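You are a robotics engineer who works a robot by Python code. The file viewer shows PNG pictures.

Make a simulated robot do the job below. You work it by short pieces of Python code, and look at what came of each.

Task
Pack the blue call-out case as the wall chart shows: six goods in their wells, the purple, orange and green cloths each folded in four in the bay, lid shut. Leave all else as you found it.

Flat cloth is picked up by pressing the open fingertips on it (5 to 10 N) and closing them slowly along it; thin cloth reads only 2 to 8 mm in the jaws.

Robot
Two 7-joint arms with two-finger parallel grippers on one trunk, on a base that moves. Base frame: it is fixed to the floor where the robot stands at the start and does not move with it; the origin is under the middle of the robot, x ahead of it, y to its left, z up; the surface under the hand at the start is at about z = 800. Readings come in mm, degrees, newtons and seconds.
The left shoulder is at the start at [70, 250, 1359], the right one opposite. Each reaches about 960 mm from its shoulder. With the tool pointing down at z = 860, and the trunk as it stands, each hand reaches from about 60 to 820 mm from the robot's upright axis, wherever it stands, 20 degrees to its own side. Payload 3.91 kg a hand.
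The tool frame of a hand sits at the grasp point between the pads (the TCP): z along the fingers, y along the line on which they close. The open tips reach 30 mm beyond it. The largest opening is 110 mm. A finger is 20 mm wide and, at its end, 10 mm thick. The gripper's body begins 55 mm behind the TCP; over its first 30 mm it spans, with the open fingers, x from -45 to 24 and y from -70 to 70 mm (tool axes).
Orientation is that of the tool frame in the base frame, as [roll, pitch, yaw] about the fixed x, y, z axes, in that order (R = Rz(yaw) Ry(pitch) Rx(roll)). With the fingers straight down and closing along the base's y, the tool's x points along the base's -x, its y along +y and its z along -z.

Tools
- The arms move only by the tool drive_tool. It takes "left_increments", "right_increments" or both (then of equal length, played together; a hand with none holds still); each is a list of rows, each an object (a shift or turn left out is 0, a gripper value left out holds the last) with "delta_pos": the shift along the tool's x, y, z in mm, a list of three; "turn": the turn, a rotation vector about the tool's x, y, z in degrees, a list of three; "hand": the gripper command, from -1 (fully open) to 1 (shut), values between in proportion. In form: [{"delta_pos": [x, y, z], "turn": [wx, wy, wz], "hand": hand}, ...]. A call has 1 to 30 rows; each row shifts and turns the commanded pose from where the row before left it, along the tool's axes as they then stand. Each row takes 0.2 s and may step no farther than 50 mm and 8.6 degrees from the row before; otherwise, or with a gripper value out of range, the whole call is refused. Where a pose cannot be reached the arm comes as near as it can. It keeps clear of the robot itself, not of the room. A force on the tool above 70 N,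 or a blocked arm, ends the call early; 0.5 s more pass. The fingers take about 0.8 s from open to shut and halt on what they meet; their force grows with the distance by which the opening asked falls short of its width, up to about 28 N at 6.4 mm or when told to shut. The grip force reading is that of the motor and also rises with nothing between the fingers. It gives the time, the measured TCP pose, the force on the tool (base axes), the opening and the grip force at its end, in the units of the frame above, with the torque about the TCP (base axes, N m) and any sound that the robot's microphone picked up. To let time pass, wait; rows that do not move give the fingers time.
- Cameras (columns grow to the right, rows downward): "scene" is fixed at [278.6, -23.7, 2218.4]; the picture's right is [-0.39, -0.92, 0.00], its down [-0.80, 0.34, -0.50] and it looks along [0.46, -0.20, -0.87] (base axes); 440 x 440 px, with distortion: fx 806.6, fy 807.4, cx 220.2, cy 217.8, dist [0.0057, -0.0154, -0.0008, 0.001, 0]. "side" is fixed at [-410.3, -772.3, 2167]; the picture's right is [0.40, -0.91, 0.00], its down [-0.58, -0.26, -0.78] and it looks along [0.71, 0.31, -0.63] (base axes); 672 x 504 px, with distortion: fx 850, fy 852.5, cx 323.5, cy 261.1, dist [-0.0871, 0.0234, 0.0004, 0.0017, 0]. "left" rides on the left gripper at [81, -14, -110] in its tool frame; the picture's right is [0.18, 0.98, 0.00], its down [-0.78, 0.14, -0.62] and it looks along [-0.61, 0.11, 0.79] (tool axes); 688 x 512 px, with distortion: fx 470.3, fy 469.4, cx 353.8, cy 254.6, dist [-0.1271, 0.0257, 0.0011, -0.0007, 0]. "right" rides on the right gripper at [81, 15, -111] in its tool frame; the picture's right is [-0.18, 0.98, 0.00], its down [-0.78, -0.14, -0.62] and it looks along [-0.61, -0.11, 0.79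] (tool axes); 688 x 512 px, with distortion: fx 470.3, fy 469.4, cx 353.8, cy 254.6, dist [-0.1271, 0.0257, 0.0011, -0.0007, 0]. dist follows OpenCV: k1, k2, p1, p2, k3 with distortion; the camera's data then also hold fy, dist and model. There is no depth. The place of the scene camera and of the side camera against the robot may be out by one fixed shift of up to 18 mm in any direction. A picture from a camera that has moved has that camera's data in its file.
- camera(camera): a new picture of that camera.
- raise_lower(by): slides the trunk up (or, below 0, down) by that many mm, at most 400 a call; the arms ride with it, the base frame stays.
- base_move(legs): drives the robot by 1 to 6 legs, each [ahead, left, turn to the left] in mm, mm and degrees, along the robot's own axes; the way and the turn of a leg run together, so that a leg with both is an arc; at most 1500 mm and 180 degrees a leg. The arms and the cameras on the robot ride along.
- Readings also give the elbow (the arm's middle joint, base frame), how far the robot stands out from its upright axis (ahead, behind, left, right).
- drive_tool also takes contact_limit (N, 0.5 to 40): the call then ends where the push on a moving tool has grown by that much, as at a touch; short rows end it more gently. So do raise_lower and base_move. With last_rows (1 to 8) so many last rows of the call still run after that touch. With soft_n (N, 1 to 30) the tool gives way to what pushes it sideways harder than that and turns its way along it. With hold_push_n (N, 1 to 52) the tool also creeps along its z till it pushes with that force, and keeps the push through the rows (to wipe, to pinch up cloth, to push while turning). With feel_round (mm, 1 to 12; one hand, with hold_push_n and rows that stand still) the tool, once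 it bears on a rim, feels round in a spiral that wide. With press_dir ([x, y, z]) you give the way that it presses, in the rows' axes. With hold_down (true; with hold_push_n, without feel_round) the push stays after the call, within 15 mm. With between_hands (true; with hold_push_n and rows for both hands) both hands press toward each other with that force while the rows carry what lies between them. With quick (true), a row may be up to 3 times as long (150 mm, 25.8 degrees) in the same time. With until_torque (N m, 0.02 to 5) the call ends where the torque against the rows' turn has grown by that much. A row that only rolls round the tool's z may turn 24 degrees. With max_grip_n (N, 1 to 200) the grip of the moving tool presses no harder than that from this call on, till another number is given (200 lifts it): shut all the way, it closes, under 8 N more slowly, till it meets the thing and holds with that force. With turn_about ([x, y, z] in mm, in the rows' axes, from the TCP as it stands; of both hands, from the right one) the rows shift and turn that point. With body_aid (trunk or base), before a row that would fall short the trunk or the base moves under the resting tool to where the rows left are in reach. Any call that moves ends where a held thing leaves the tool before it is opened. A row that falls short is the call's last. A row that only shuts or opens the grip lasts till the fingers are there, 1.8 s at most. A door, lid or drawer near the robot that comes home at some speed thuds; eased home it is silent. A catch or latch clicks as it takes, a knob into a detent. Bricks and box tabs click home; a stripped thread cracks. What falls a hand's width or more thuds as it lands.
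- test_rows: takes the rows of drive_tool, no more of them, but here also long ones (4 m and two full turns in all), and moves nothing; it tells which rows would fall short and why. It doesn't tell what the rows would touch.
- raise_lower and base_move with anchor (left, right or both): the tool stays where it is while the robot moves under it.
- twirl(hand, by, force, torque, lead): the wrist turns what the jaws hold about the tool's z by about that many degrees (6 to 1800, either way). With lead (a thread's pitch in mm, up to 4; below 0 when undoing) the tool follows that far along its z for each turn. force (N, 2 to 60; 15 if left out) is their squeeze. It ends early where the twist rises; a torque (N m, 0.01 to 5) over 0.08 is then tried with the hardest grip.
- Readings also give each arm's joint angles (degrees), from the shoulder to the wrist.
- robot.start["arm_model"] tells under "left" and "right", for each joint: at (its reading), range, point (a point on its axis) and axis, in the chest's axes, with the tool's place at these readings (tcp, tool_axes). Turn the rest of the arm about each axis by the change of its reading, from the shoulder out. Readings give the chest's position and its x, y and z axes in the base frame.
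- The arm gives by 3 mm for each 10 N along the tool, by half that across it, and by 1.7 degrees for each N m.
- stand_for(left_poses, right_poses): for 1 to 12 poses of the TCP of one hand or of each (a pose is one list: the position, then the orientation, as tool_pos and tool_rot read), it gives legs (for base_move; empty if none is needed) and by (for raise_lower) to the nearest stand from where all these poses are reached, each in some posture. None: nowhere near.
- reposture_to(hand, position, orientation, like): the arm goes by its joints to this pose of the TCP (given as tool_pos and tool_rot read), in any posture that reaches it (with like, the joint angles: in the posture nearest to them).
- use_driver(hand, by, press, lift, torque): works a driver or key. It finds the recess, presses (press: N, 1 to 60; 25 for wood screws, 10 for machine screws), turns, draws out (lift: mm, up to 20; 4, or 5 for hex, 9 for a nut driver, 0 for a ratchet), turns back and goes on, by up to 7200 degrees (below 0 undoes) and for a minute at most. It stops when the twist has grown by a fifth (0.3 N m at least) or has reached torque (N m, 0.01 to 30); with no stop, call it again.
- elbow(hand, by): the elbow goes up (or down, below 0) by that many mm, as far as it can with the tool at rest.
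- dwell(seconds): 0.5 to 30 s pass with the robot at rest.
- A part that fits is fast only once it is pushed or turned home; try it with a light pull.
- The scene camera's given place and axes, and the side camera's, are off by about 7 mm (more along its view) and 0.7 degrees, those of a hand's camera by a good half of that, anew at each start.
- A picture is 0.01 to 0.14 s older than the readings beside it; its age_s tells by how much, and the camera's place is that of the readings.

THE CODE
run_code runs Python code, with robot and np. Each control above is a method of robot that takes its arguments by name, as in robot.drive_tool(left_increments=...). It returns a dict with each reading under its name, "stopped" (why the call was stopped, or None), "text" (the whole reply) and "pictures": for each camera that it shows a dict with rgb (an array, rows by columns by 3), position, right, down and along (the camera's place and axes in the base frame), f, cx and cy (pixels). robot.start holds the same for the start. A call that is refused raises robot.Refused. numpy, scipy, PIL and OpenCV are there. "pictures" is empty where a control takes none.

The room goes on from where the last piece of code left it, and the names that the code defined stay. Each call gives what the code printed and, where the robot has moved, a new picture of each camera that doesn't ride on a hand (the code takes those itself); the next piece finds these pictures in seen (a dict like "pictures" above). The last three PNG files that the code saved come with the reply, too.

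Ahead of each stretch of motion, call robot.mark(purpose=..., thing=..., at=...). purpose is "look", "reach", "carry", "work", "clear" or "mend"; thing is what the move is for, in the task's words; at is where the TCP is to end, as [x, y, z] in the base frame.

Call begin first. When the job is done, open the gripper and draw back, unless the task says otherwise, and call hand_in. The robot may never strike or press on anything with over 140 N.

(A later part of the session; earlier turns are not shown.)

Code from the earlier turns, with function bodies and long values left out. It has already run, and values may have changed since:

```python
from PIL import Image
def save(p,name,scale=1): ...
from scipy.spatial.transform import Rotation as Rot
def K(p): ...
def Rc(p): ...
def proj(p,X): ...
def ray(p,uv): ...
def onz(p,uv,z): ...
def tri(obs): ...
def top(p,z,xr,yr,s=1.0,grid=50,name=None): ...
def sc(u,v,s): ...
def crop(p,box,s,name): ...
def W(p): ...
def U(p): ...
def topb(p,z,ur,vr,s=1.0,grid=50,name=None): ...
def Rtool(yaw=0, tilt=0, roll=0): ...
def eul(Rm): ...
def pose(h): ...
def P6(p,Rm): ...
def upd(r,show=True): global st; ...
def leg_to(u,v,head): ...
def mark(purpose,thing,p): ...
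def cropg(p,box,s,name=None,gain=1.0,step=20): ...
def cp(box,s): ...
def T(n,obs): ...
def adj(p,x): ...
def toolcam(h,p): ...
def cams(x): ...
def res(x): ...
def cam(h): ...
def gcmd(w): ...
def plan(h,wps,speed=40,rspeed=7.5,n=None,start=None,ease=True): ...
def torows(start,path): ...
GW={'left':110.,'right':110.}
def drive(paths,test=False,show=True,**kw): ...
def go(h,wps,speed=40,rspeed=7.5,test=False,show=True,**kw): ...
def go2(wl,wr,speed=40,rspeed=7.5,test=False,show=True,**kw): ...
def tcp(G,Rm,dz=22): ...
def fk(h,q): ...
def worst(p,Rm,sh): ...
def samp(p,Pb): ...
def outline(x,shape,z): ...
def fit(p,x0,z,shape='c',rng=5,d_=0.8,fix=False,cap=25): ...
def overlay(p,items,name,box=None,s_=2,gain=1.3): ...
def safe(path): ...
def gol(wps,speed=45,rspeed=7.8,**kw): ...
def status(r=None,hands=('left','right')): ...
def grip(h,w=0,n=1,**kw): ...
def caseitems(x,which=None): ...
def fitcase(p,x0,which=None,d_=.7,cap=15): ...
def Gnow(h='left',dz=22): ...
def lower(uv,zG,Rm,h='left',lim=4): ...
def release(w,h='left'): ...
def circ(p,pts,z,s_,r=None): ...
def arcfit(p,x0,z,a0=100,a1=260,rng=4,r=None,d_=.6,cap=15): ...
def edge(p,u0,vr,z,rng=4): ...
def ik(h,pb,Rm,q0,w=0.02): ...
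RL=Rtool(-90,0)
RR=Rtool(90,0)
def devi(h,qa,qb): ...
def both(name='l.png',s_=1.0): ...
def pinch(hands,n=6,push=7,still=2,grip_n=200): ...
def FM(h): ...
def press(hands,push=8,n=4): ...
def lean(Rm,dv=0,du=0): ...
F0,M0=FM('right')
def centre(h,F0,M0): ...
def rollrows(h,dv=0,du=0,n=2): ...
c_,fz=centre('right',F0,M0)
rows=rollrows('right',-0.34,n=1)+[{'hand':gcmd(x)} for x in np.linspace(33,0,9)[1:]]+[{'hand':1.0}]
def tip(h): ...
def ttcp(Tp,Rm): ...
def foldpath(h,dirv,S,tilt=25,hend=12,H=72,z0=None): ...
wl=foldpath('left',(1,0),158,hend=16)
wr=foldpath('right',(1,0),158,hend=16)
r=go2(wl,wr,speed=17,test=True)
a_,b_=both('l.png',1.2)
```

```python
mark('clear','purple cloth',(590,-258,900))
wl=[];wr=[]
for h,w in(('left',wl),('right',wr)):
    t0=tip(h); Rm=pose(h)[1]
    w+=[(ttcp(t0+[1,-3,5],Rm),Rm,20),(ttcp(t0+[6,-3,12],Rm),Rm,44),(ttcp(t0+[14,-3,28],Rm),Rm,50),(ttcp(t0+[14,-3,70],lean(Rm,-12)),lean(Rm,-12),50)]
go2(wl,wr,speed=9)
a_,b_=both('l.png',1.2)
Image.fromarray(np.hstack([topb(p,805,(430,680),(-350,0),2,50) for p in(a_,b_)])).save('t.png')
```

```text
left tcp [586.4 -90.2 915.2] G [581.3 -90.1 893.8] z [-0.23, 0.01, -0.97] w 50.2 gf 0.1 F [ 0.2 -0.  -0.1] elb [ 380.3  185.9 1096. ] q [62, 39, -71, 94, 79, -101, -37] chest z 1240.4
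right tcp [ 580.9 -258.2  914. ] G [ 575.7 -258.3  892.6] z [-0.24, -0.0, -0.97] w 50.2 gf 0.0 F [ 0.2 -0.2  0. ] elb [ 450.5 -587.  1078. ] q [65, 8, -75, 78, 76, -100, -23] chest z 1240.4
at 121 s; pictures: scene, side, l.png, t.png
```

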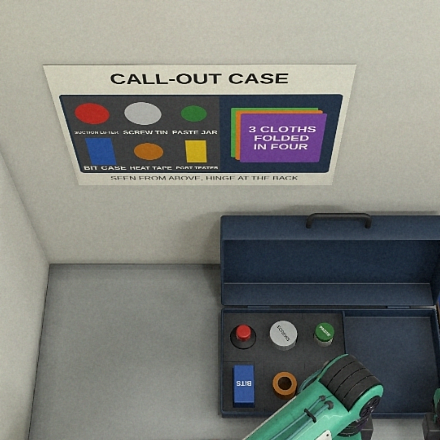

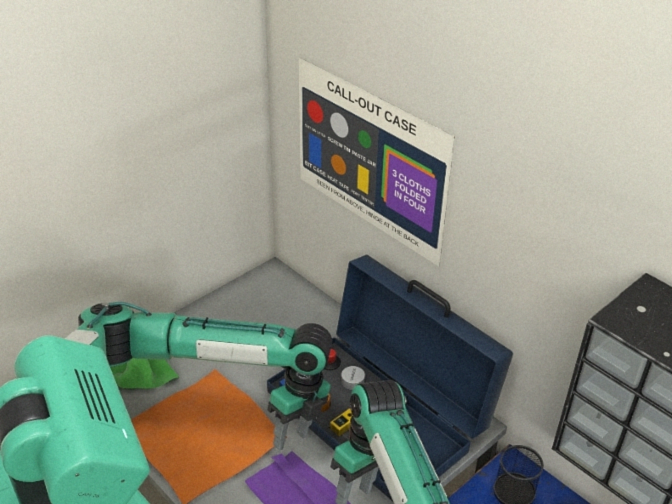

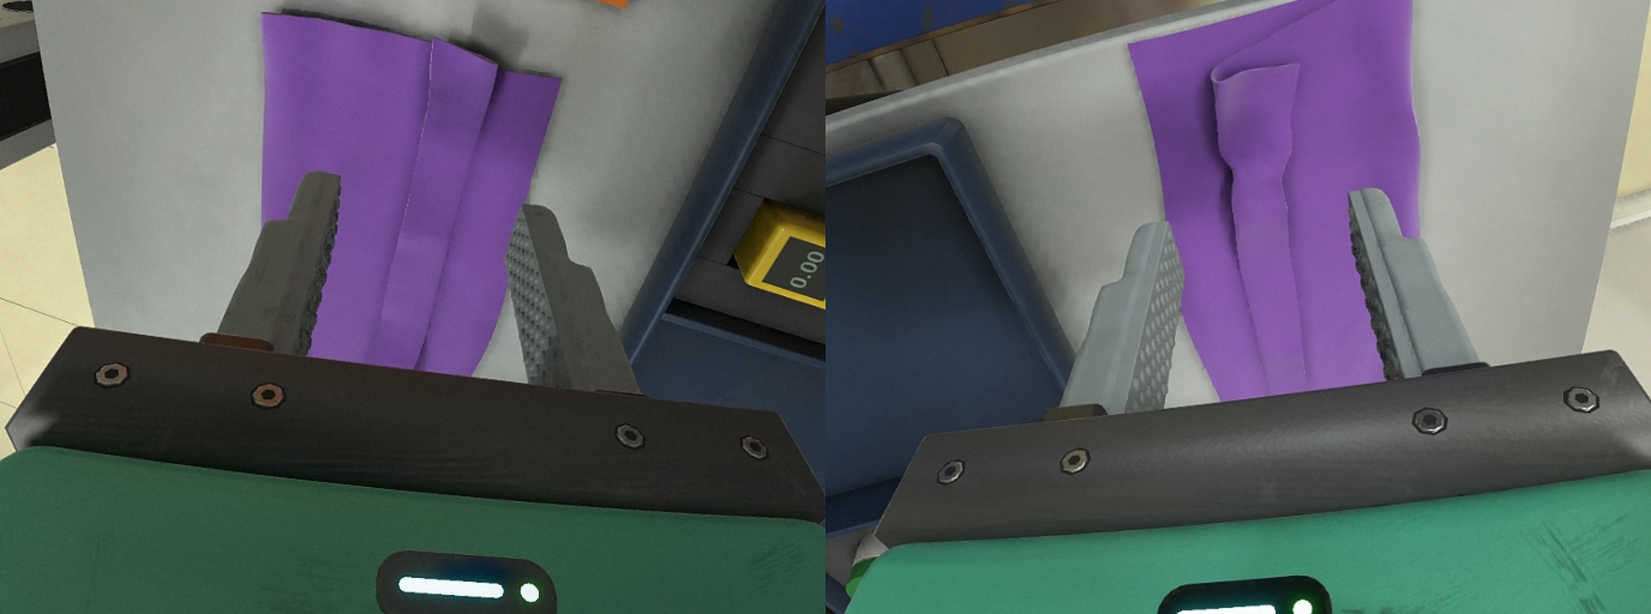

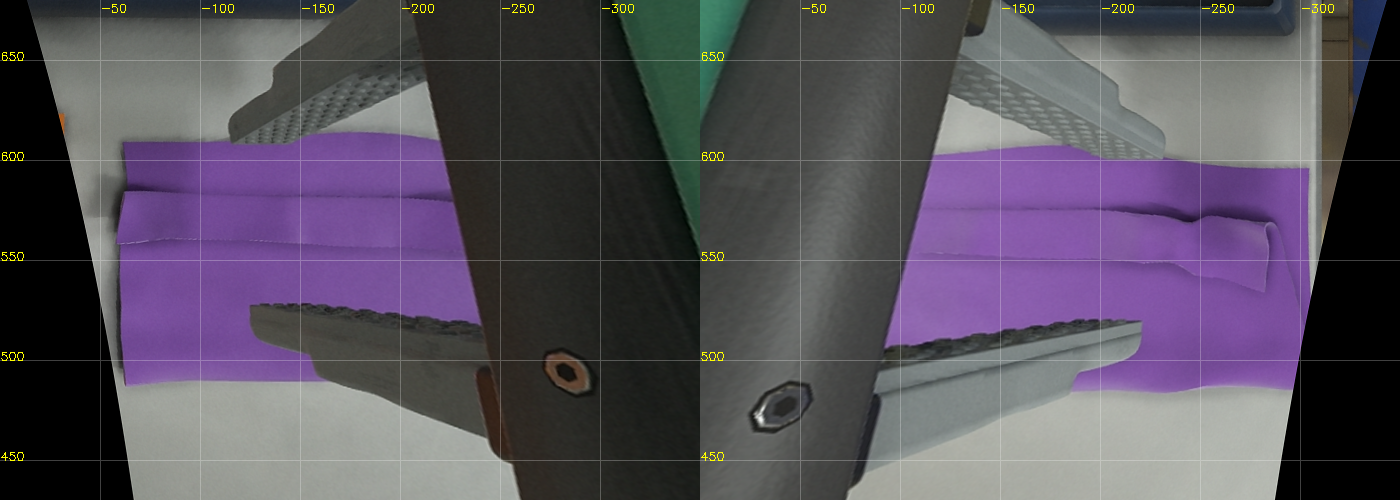

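```python
mark('mend','purple cloth',(580,-265,834))
RR2=lean(RR,0.8)
go2([(ttcp((566,-82,830),RL),RL,0),(ttcp((563,-82,812),RL),RL,0)],[(ttcp((546,-265,830),RR2),RR2,0),(ttcp((543,-265,811),RR2),RR2,0)],speed=22)
def sliderows(h,d_,n,still=0,w=None):
    Rm=pose(h)[1]; v_=Rm.T@W(np.array(d_,float)/n); v_[2]=0; w0=GW[h]; w=w0 if w is None else w; GW[h]=w
    return [{'hand':gcmd(w0)}]*still+[{'delta_pos':[float(x) for x in v_],'hand':gcmd(x_)} for x_ in np.linspace(w0,w,n+1)[1:]]
upd(robot.drive_tool(left_increments=sliderows('left',(20,0,0),4,3),right_increments=sliderows('right',(20,-3,0),4,3),hold_push_n=2))
a_,b_=both('l.png',1.2)
Image.fromarray(np.hstack([topb(p,805,(430,680),(-350,0),2,50) for p in(a_,b_)])).save('t.png'); print(tip('left'),tip('right'))
```

```text
left tcp [562.1 -82.2 842.2] G [562.1 -82.2 820.2] z [0.0, -0.0, -1.0] w 0.0 gf 21.4 F [-0.1 -0.6  0.2] elb [ 338.1  213.5 1068.1] q [54, 44, -74, 103, 63, -86, -34] chest z 1240.4
right tcp [ 543.5 -264.3  840.1] G [ 543.2 -264.3  818.1] z [-0.01, -0.0, -1.0] w 0.0 gf 20.2 F [ 0.4 -0.1  0. ] elb [ 426.8 -617.8 1039.9] q [59, 12, -82, 90, 60, -90, -16] chest z 1240.4
left tcp [583.2 -82.2 837.7] G [583.2 -82.2 815.7] z [0.0, -0.0, -1.0] w 0.0 gf 21.7 F [-0.  -0.7 -0.2] elb [ 346.6  204.2 1067. ] q [55, 42, -73, 99, 63, -86, -36] chest z 1240.4
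right tcp [ 563.5 -268.1  834.9] G [ 563.2 -268.1  812.9] z [-0.01, 0.0, -1.0] w 0.0 gf 20.4 F [0.5 0.2 0. ] elb [ 428.  -615.1 1042. ] q [59, 12, -82, 86, 60, -89, -18] chest z 1240.4
[583.2 -82.2 807.7] [ 563.1 -268.   804.9]
at 125 s; pictures: scene, side, l.png, t.png
```

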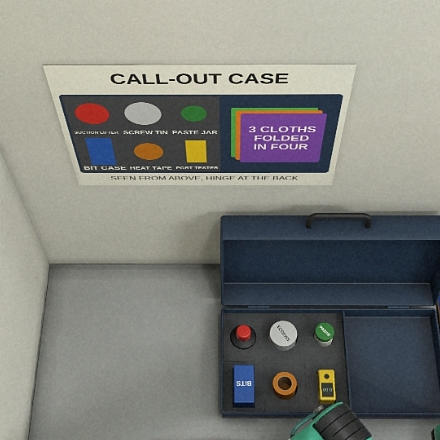

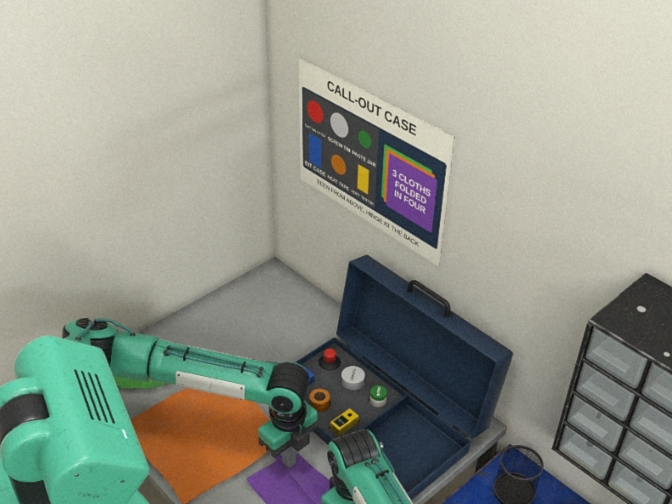

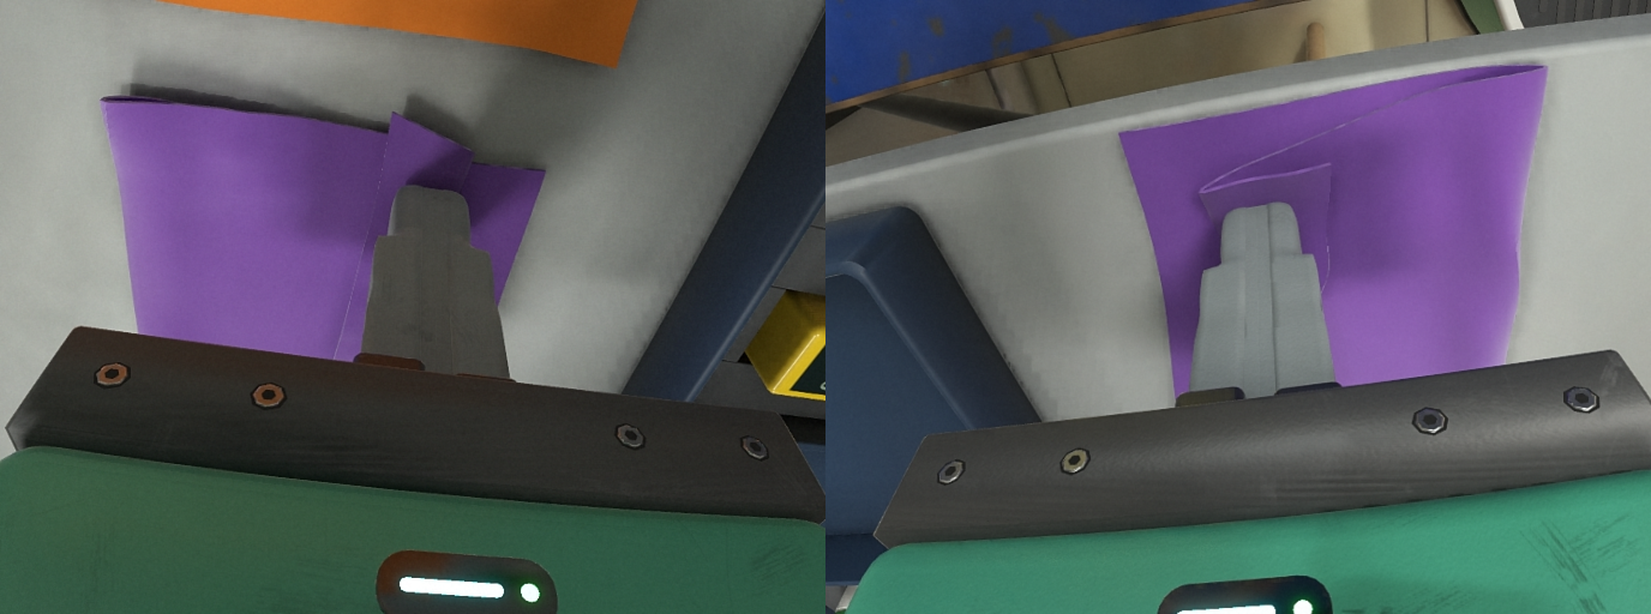

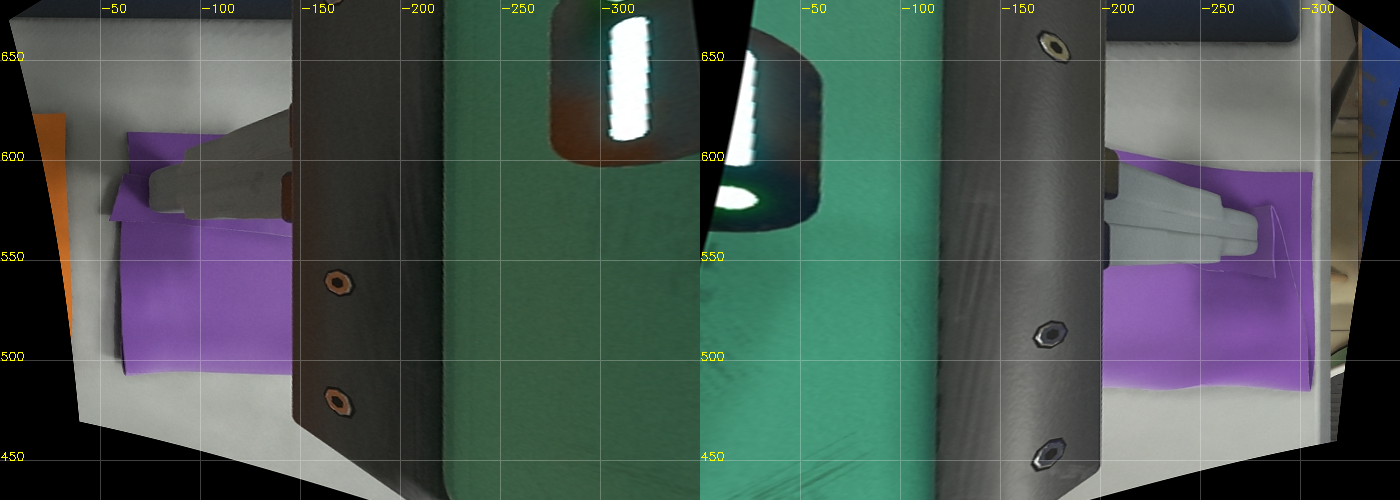

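```python
def spreadpose(Rlev,N,dirv,w,dz):
    dirv=np.array([dirv[0],dirv[1],0.]); ax=np.cross([0,0,1.],dirv); ph=np.degrees(np.arctan2(dz,w+7))
    Rm=lean(Rlev,-ph*ax[1],-ph*ax[0]); e=dirv*np.cos(np.radians(ph))+np.array([0,0,np.sin(np.radians(ph))])
    return ttcp(np.array(N,float)+e*(w/2+6),Rm),Rm,w
NL=(549,-80,806); NR=(526,-264,803.5)
up=lambda s_,dz:(s_[0]+[0,0,dz],s_[1],s_[2])
sl=spreadpose(RL,NL,(1,0),12,1.0); sr=spreadpose(RR2,NR,(1,0),12,1.0)
go2([(ttcp(tip('left')+[0,0,9],RL),RL,6),up(sl,10),up(sl,1.5)],[(ttcp(tip('right')+[0,0,9],RR2),RR2,6),up(sr,10),up(sr,1.5)],speed=10)
FM0={h:FM(h) for h in('left','right')}
press(['left','right'],5,4)
print([centre(h,*FM0[h]) for h in FM0],tip('left'),tip('right'))
a_,b_=both('l.png',1.2)
```

```text
left tcp [559.3 -79.5 837.2] G [560.5 -79.4 815.2] z [0.05, 0.0, -1.0] w 12.2 gf 0.1 F [ 0.2 -0.9  0. ] elb [ 331.5  219.1 1066. ] q [53, 45, -74, 105, 60, -84, -32] chest z 1240.4
right tcp [ 536.1 -263.8  835.5] G [ 536.9 -263.9  813.5] z [0.04, -0.0, -1.0] w 13.1 gf 0.0 F [0.5 0.2 0.1] elb [ 422.6 -620.7 1035. ] q [58, 13, -83, 92, 57, -90, -13] chest z 1240.4
left tcp [559.4 -80.  835.7] G [560.6 -79.9 813.7] z [0.05, 0.01, -1.0] w 12.2 gf 0.2 F [0.1 0.6 4.9] elb [ 330.8  217.8 1064.9] q [53, 45, -74, 104, 59, -84, -33] chest z 1240.5
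right tcp [ 536.6 -264.2  831.8] G [ 537.4 -264.2  809.8] z [0.04, -0.0, -1.0] w 10.9 gf 0.1 F [ 0.3 -0.3  6.4] elb [ 422.3 -619.6 1034.1] q [58, 13, -83, 91, 56, -90, -14] chest z 1240.5
[(array([  3.2, -10.2]), np.float64(4.9)), (array([-1.1, -1.9]), np.float64(6.300000000000001))] [561.1 -79.8 805.7] [ 537.8 -264.2  801.8]
at 128 s; pictures: scene, side, l.png
```

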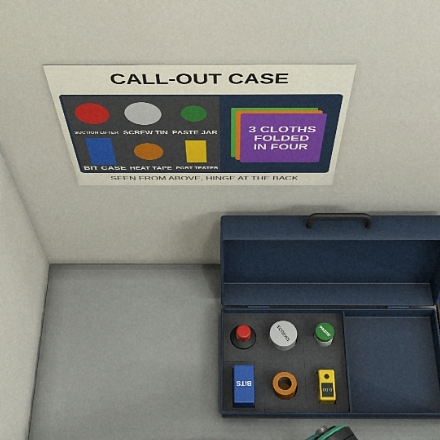

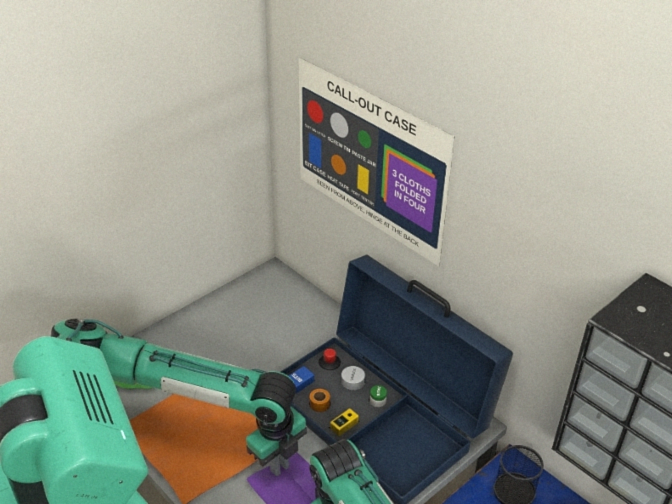

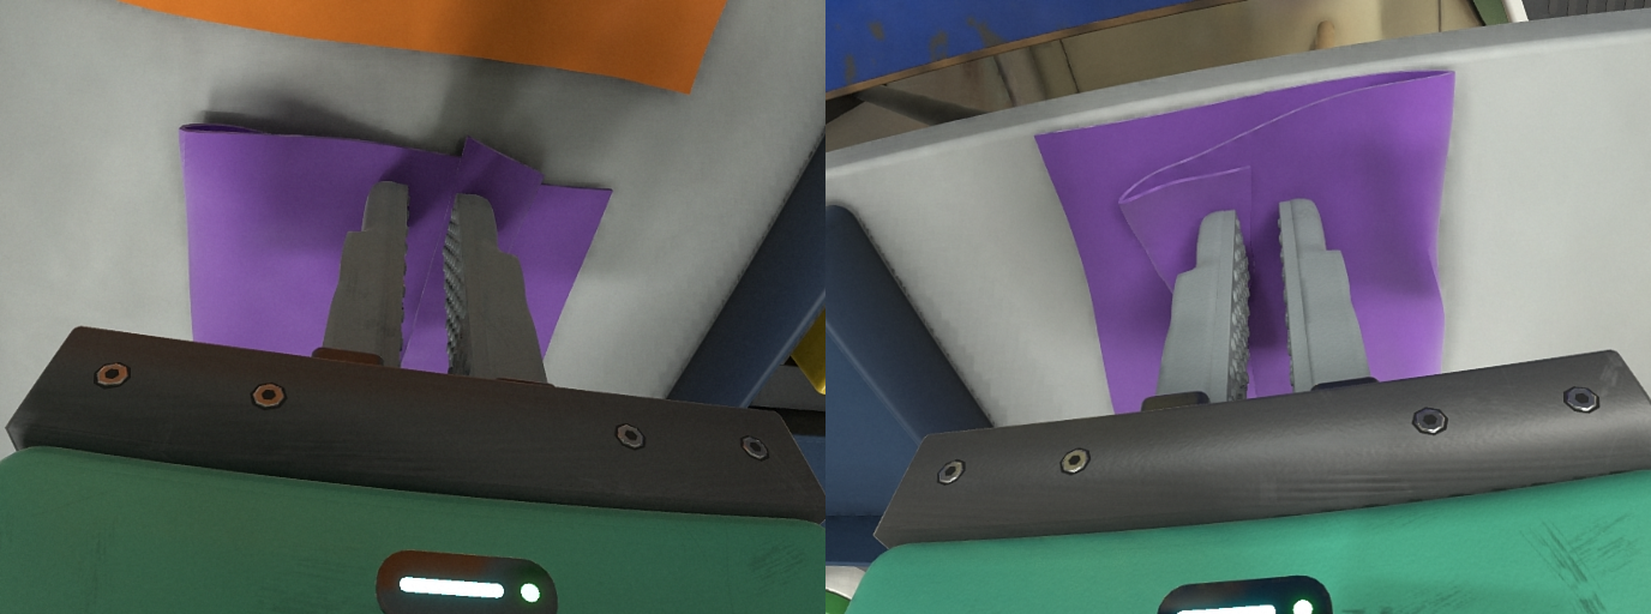

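```python
def spreadrows(h,Rlev,N,dirv,ws,dzs):
    ps=[spreadpose(Rlev,N,dirv,w,dz) for w,dz in zip(ws,dzs)]; ps=[(W(p),R_,w) for p,R_,w in ps]
    GW[h]=ws[-1]; return torows(ps[0][:2],ps[1:])
ws=np.linspace(12,42,7); dzs=np.full(7,1.0)
upd(robot.drive_tool(left_increments=spreadrows('left',RL,NL,(1,0),ws,dzs),right_increments=spreadrows('right',RR2,NR,(1,0),ws,dzs),hold_push_n=5))
print([centre(h,*FM0[h]) for h in FM0],tip('left'),tip('right'))
a_,b_=both('l.png',1.2)
Image.fromarray(np.hstack([topb(p,805,(430,680),(-350,0),2,50) for p in(a_,b_)])).save('t.png')
```

```text
left tcp [574.1 -80.  835.4] G [574.6 -80.  813.4] z [0.02, 0.0, -1.0] w 42.2 gf 0.4 F [-0.9 -0.6  2.9] elb [ 339.9  209.9 1065. ] q [54, 43, -73, 101, 62, -85, -35] chest z 1240.3
right tcp [ 551.8 -263.3  831.9] G [ 552.  -263.4  809.9] z [0.01, -0.0, -1.0] w 41.6 gf 0.0 F [-0.9 -0.   5.2] elb [ 426.  -612.8 1037. ] q [59, 12, -82, 88, 59, -90, -17] chest z 1240.3
[(array([-17.6, -22.9]), np.float64(2.9)), (array([25.7, -5.8]), np.float64(5.1000000000000005))] [574.8 -79.9 805.4] [ 552.1 -263.4  801.9]
at 130 s; pictures: scene, side, l.png, t.png
```

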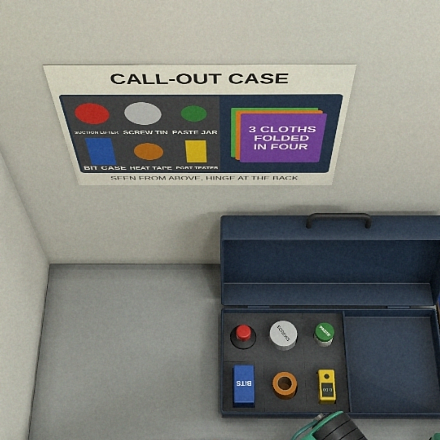

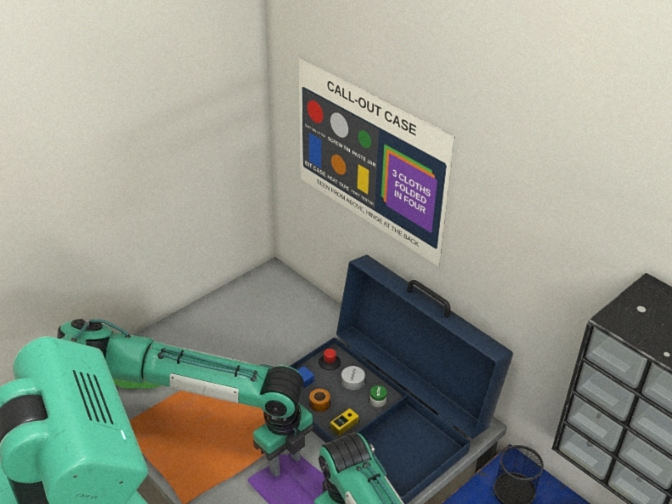

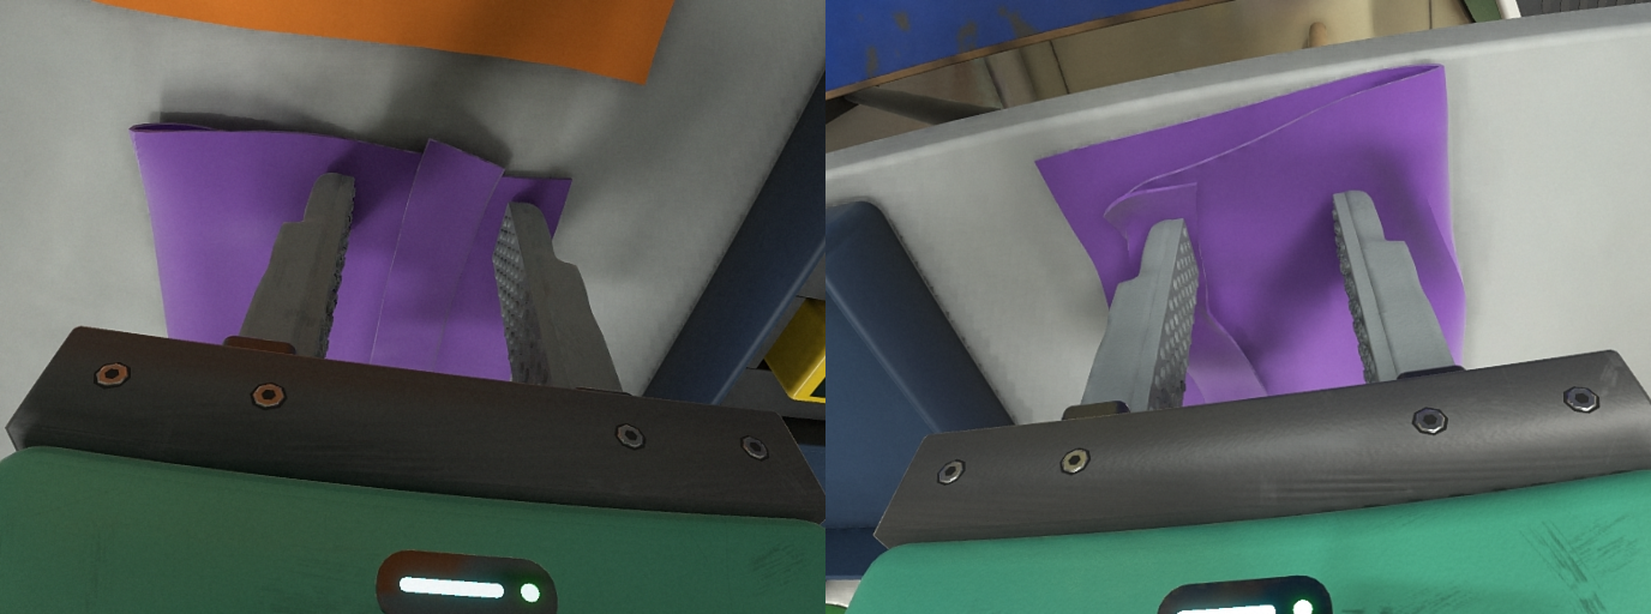

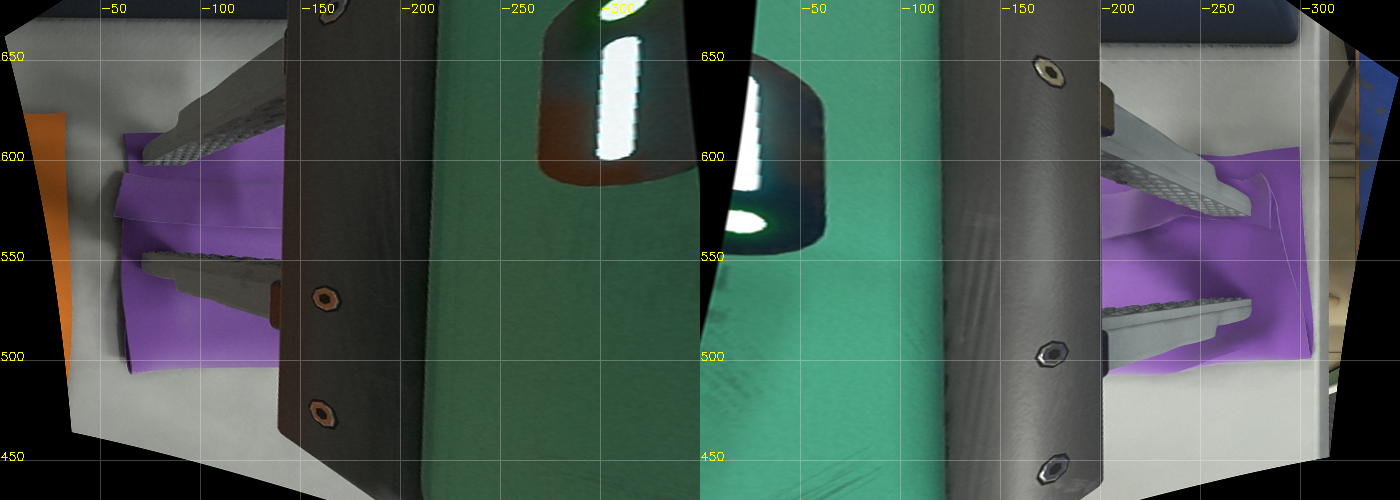

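```python
mark('mend','purple cloth',(520,-266,860))
go2([(ttcp(tip('left')+[0,0,18],RL),RL,42),(ttcp((522,-90,835),RL),RL,26)],[(ttcp(tip('right')+[0,0,18],RR2),RR2,42),(ttcp((520,-266,833),RR2),RR2,26)],speed=18)
a_,b_=both('l.png',1.2)
Image.fromarray(np.hstack([topb(p,805,(430,680),(-350,0),2,50) for p in(a_,b_)])).save('t.png')
```

```text
left tcp [522.7 -89.9 863.3] G [522.8 -89.9 841.3] z [0.01, -0.0, -1.0] w 27.2 gf 0.2 F [ 0.2 -0.8  0. ] elb [ 326.   227.  1070.9] q [53, 47, -72, 111, 63, -89, -29] chest z 1240.3
right tcp [ 521.  -266.7  861.4] G [ 520.7 -266.7  839.4] z [-0.02, 0.0, -1.0] w 27.5 gf 0.1 F [ 0.5  0.3 -0.2] elb [ 424.8 -625.4 1040.1] q [59, 13, -81, 95, 61, -94, -12] chest z 1240.3
at 131 s; pictures: scene, side, l.png, t.png
```

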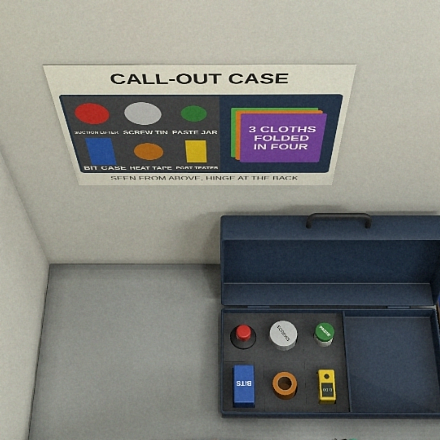

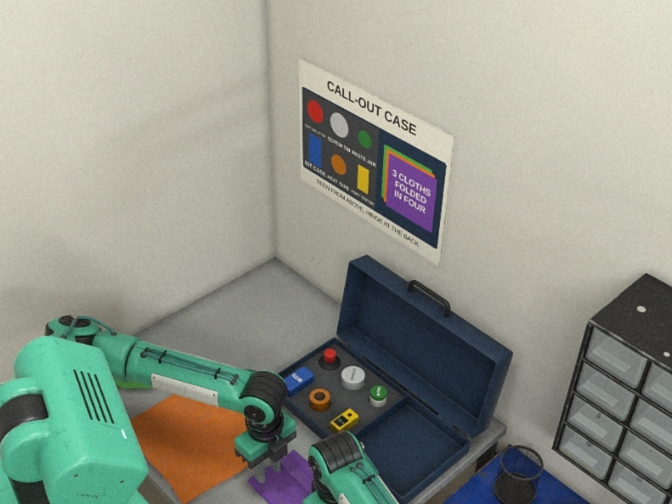

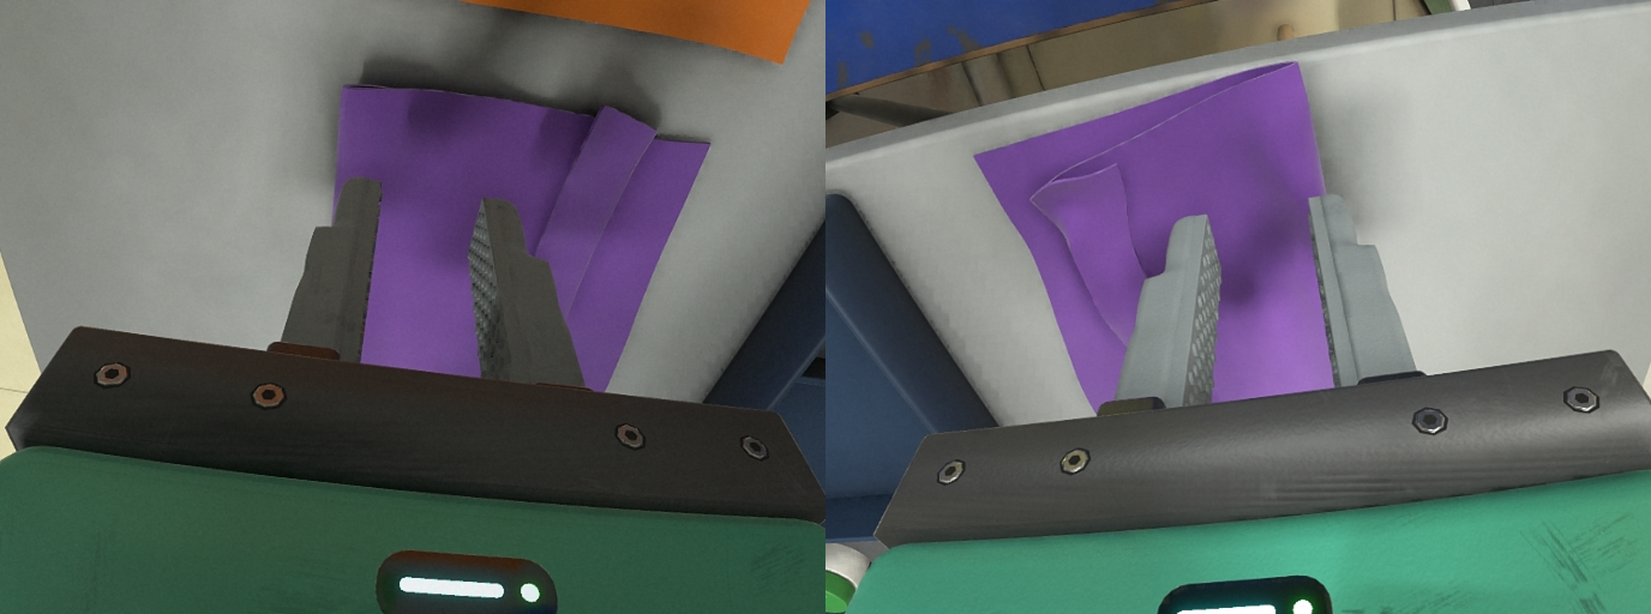

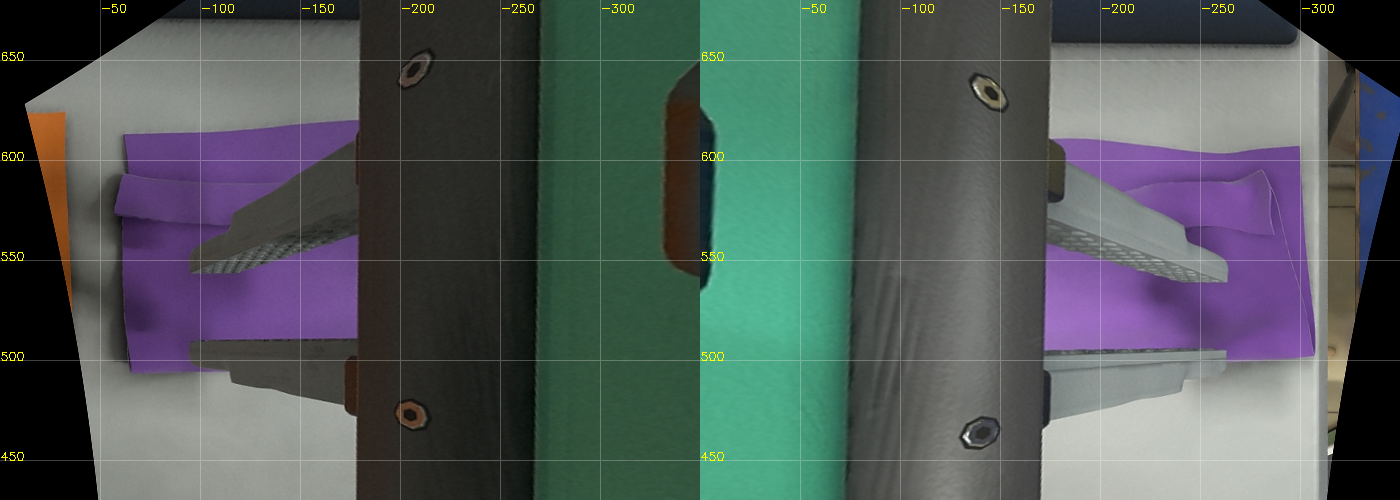

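```python
def pinch_level(hands,push=9,n=7,tol=0.45,maxit=2):
    FM0={h:FM(h) for h in hands}
    press(hands,push,3); roll={h:0 for h in hands}
    for it in range(maxit+1):
        sat=False
        for h in hands:
            yv=U(pose(h)[1][:,1]); c_,fz=centre(h,*FM0[h]); x=c_@yv[:2]; half=GW[h]/2+3
            roll[h]=float(np.clip(x/39.*(9/push)**-1,-.45,.45)); print(h,'load centre along y',round(x,1),'of',half,'fz',round(fz,1))
            if abs(x)>0.72*half: sat=True; roll[h]=float(np.sign(x)*.5)
        # load toward +y: lift that finger = turn about tool x
        def rr(h): return [{'turn':[-roll[h],0,0],'hand':gcmd(GW[h])},{'hand':gcmd(GW[h])}]
        if not sat or it==maxit: break
        upd(robot.drive_tool(**{h+'_increments':rr(h) for h in hands},hold_push_n=push),False)
    rows={h+'_increments':rr(h)+[{'hand':gcmd(x)} for x in np.linspace(GW[h],0,n+1)[1:]]+[{'hand':1.0}] for h in hands}
    r=upd(robot.drive_tool(**rows,hold_push_n=push,max_grip_n=200))
    for h in hands: GW[h]=0
    return r
# sign check: a turn about +x moves the +y finger toward +z (down), so a load on +y needs a turn about -x
print(Rot.from_rotvec([.1,0,0]).apply([0,1,0]))
go2([(ttcp((517,-92,807),RL),RL,26)],[(ttcp((523,-264,804),RR2),RR2,26)],speed=14)
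pinch_level(['left','right'])
a_,b_=both('l.png',1.2)
```

```text
[0.  1.  0.1]
left tcp [516.6 -91.9 836.9] G [516.6 -91.8 814.9] z [0.0, 0.01, -1.0] w 27.2 gf 0.0 F [ 0.4 -0.4 -0.4] elb [ 322.2  223.1 1060. ] q [51, 46, -74, 110, 60, -87, -28] chest z 1240.3
right tcp [ 523.6 -264.1  834. ] G [ 523.3 -264.1  812. ] z [-0.01, -0.0, -1.0] w 24.6 gf 0.1 F [0.5 0.  0.1] elb [ 419.6 -621.  1029.1] q [57, 13, -82, 92, 59, -91, -14] chest z 1240.3
left tcp [516.8 -91.9 834.5] G [516.8 -91.8 812.5] z [0.0, 0.01, -1.0] w 23.7 gf 1.3 F [ 0.4 -0.2 10.8] elb [ 321.7  221.7 1059. ] q [50, 46, -74, 110, 60, -87, -29] chest z 1240.7
right tcp [ 523.  -263.9  831.4] G [ 522.8 -263.9  809.4] z [-0.01, -0.0, -1.0] w 24.6 gf 0.1 F [ 1.2  0.1 10.9] elb [ 418.2 -620.4 1027.9] q [57, 13, -82, 92, 58, -91, -14] chest z 1240.7
left load centre along y 17.8 of 16.0 fz 11.2
right load centre along y -9.3 of 16.0 fz 10.8
left load centre along y 6.4 of 16.0 fz 10.3
right load centre along y -6.2 of 16.0 fz 9.4
STOPPED: stopped in row 8 (left hand): the held thing left the tool; the commanded pose is now the measured one
left tcp [517.3 -91.6 834.8] G [517.6 -91.6 812.8] z [0.01, -0.0, -1.0] w 4.8 gf 0.1 F [ 0.1 -1.2  2.9] elb [ 320.1  223.1 1059.1] q [50, 46, -74, 110, 60, -86, -28] chest z 1240.1
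right tcp [ 524.5 -262.9  831.7] G [ 524.4 -262.9  809.7] z [-0.01, 0.0, -1.0] w 3.5 gf 1.2 F [ 0.  -0.1  2.6] elb [ 419.2 -620.  1028.2] q [57, 13, -82, 92, 58, -91, -14] chest z 1240.1
at 138 s; pictures: scene, side, l.png
```

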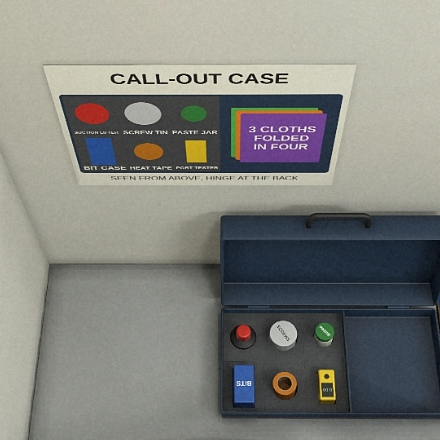

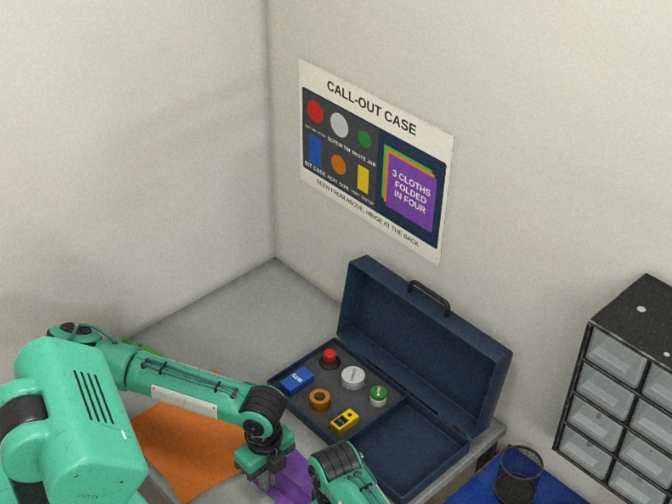

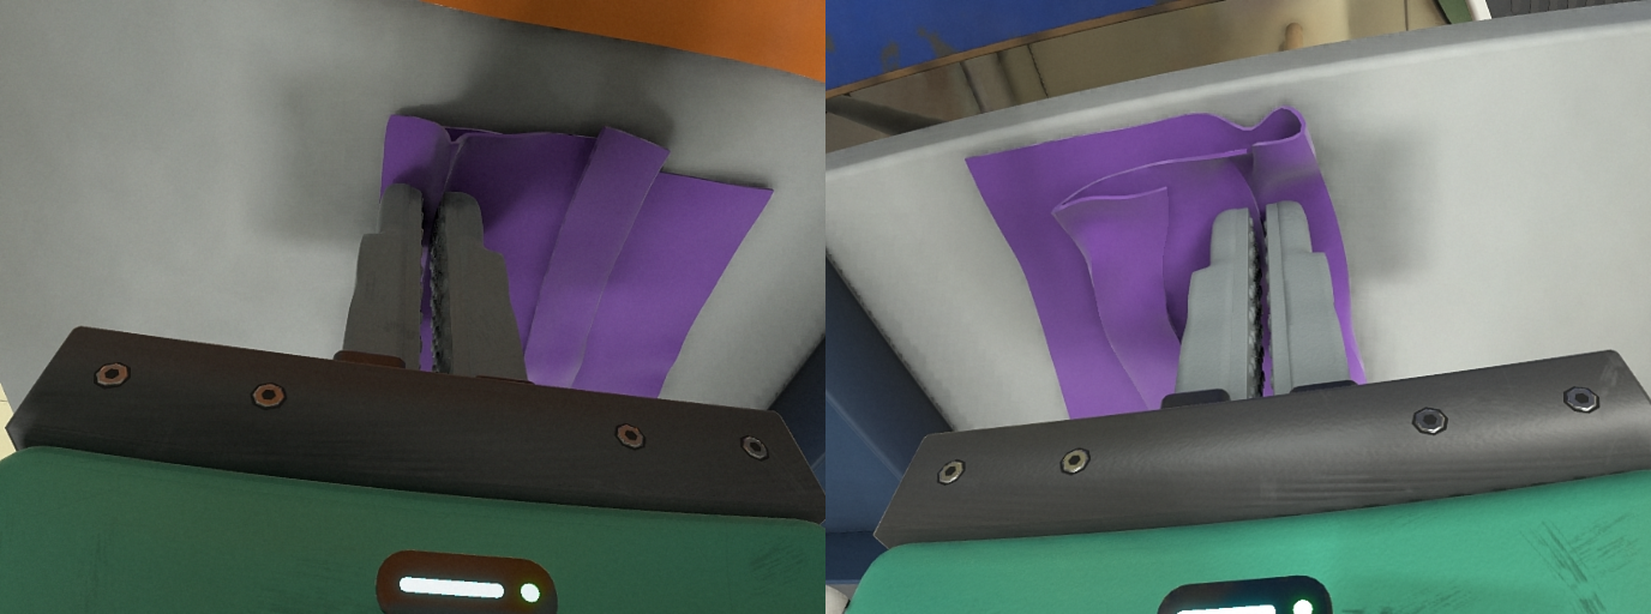

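```python
upd(robot.drive_tool(left_increments=[{'hand':1.0}]*2,right_increments=[{'hand':1.0}]*2))
a_,b_=both('l.png',1.2)
Image.fromarray(np.hstack([cropg(a_,(280,70,560,260),3,None,1.5,50),cropg(b_,(160,60,440,250),3,None,1.3,50)])).save('a.png')
Image.fromarray(np.hstack([topb(p,805,(430,680),(-350,0),2,50) for p in(a_,b_)])).save('t.png')
```

```text
left tcp [517.1 -91.8 834.8] G [517.4 -91.8 812.8] z [0.01, -0.0, -1.0] w 2.2 gf 28.4 F [ 0.3 -0.9  2.6] elb [ 320.1  223.1 1059.1] q [50, 46, -74, 110, 60, -86, -28] chest z 1240.3
right tcp [ 524.3 -263.2  831.8] G [ 524.1 -263.1  809.8] z [-0.01, 0.0, -1.0] w 2.2 gf 28.1 F [0.4 0.5 2.3] elb [ 419.2 -620.  1028.2] q [57, 13, -82, 92, 58, -91, -14] chest z 1240.3
at 138 s; pictures: scene, side, l.png, a.png, t.png
```

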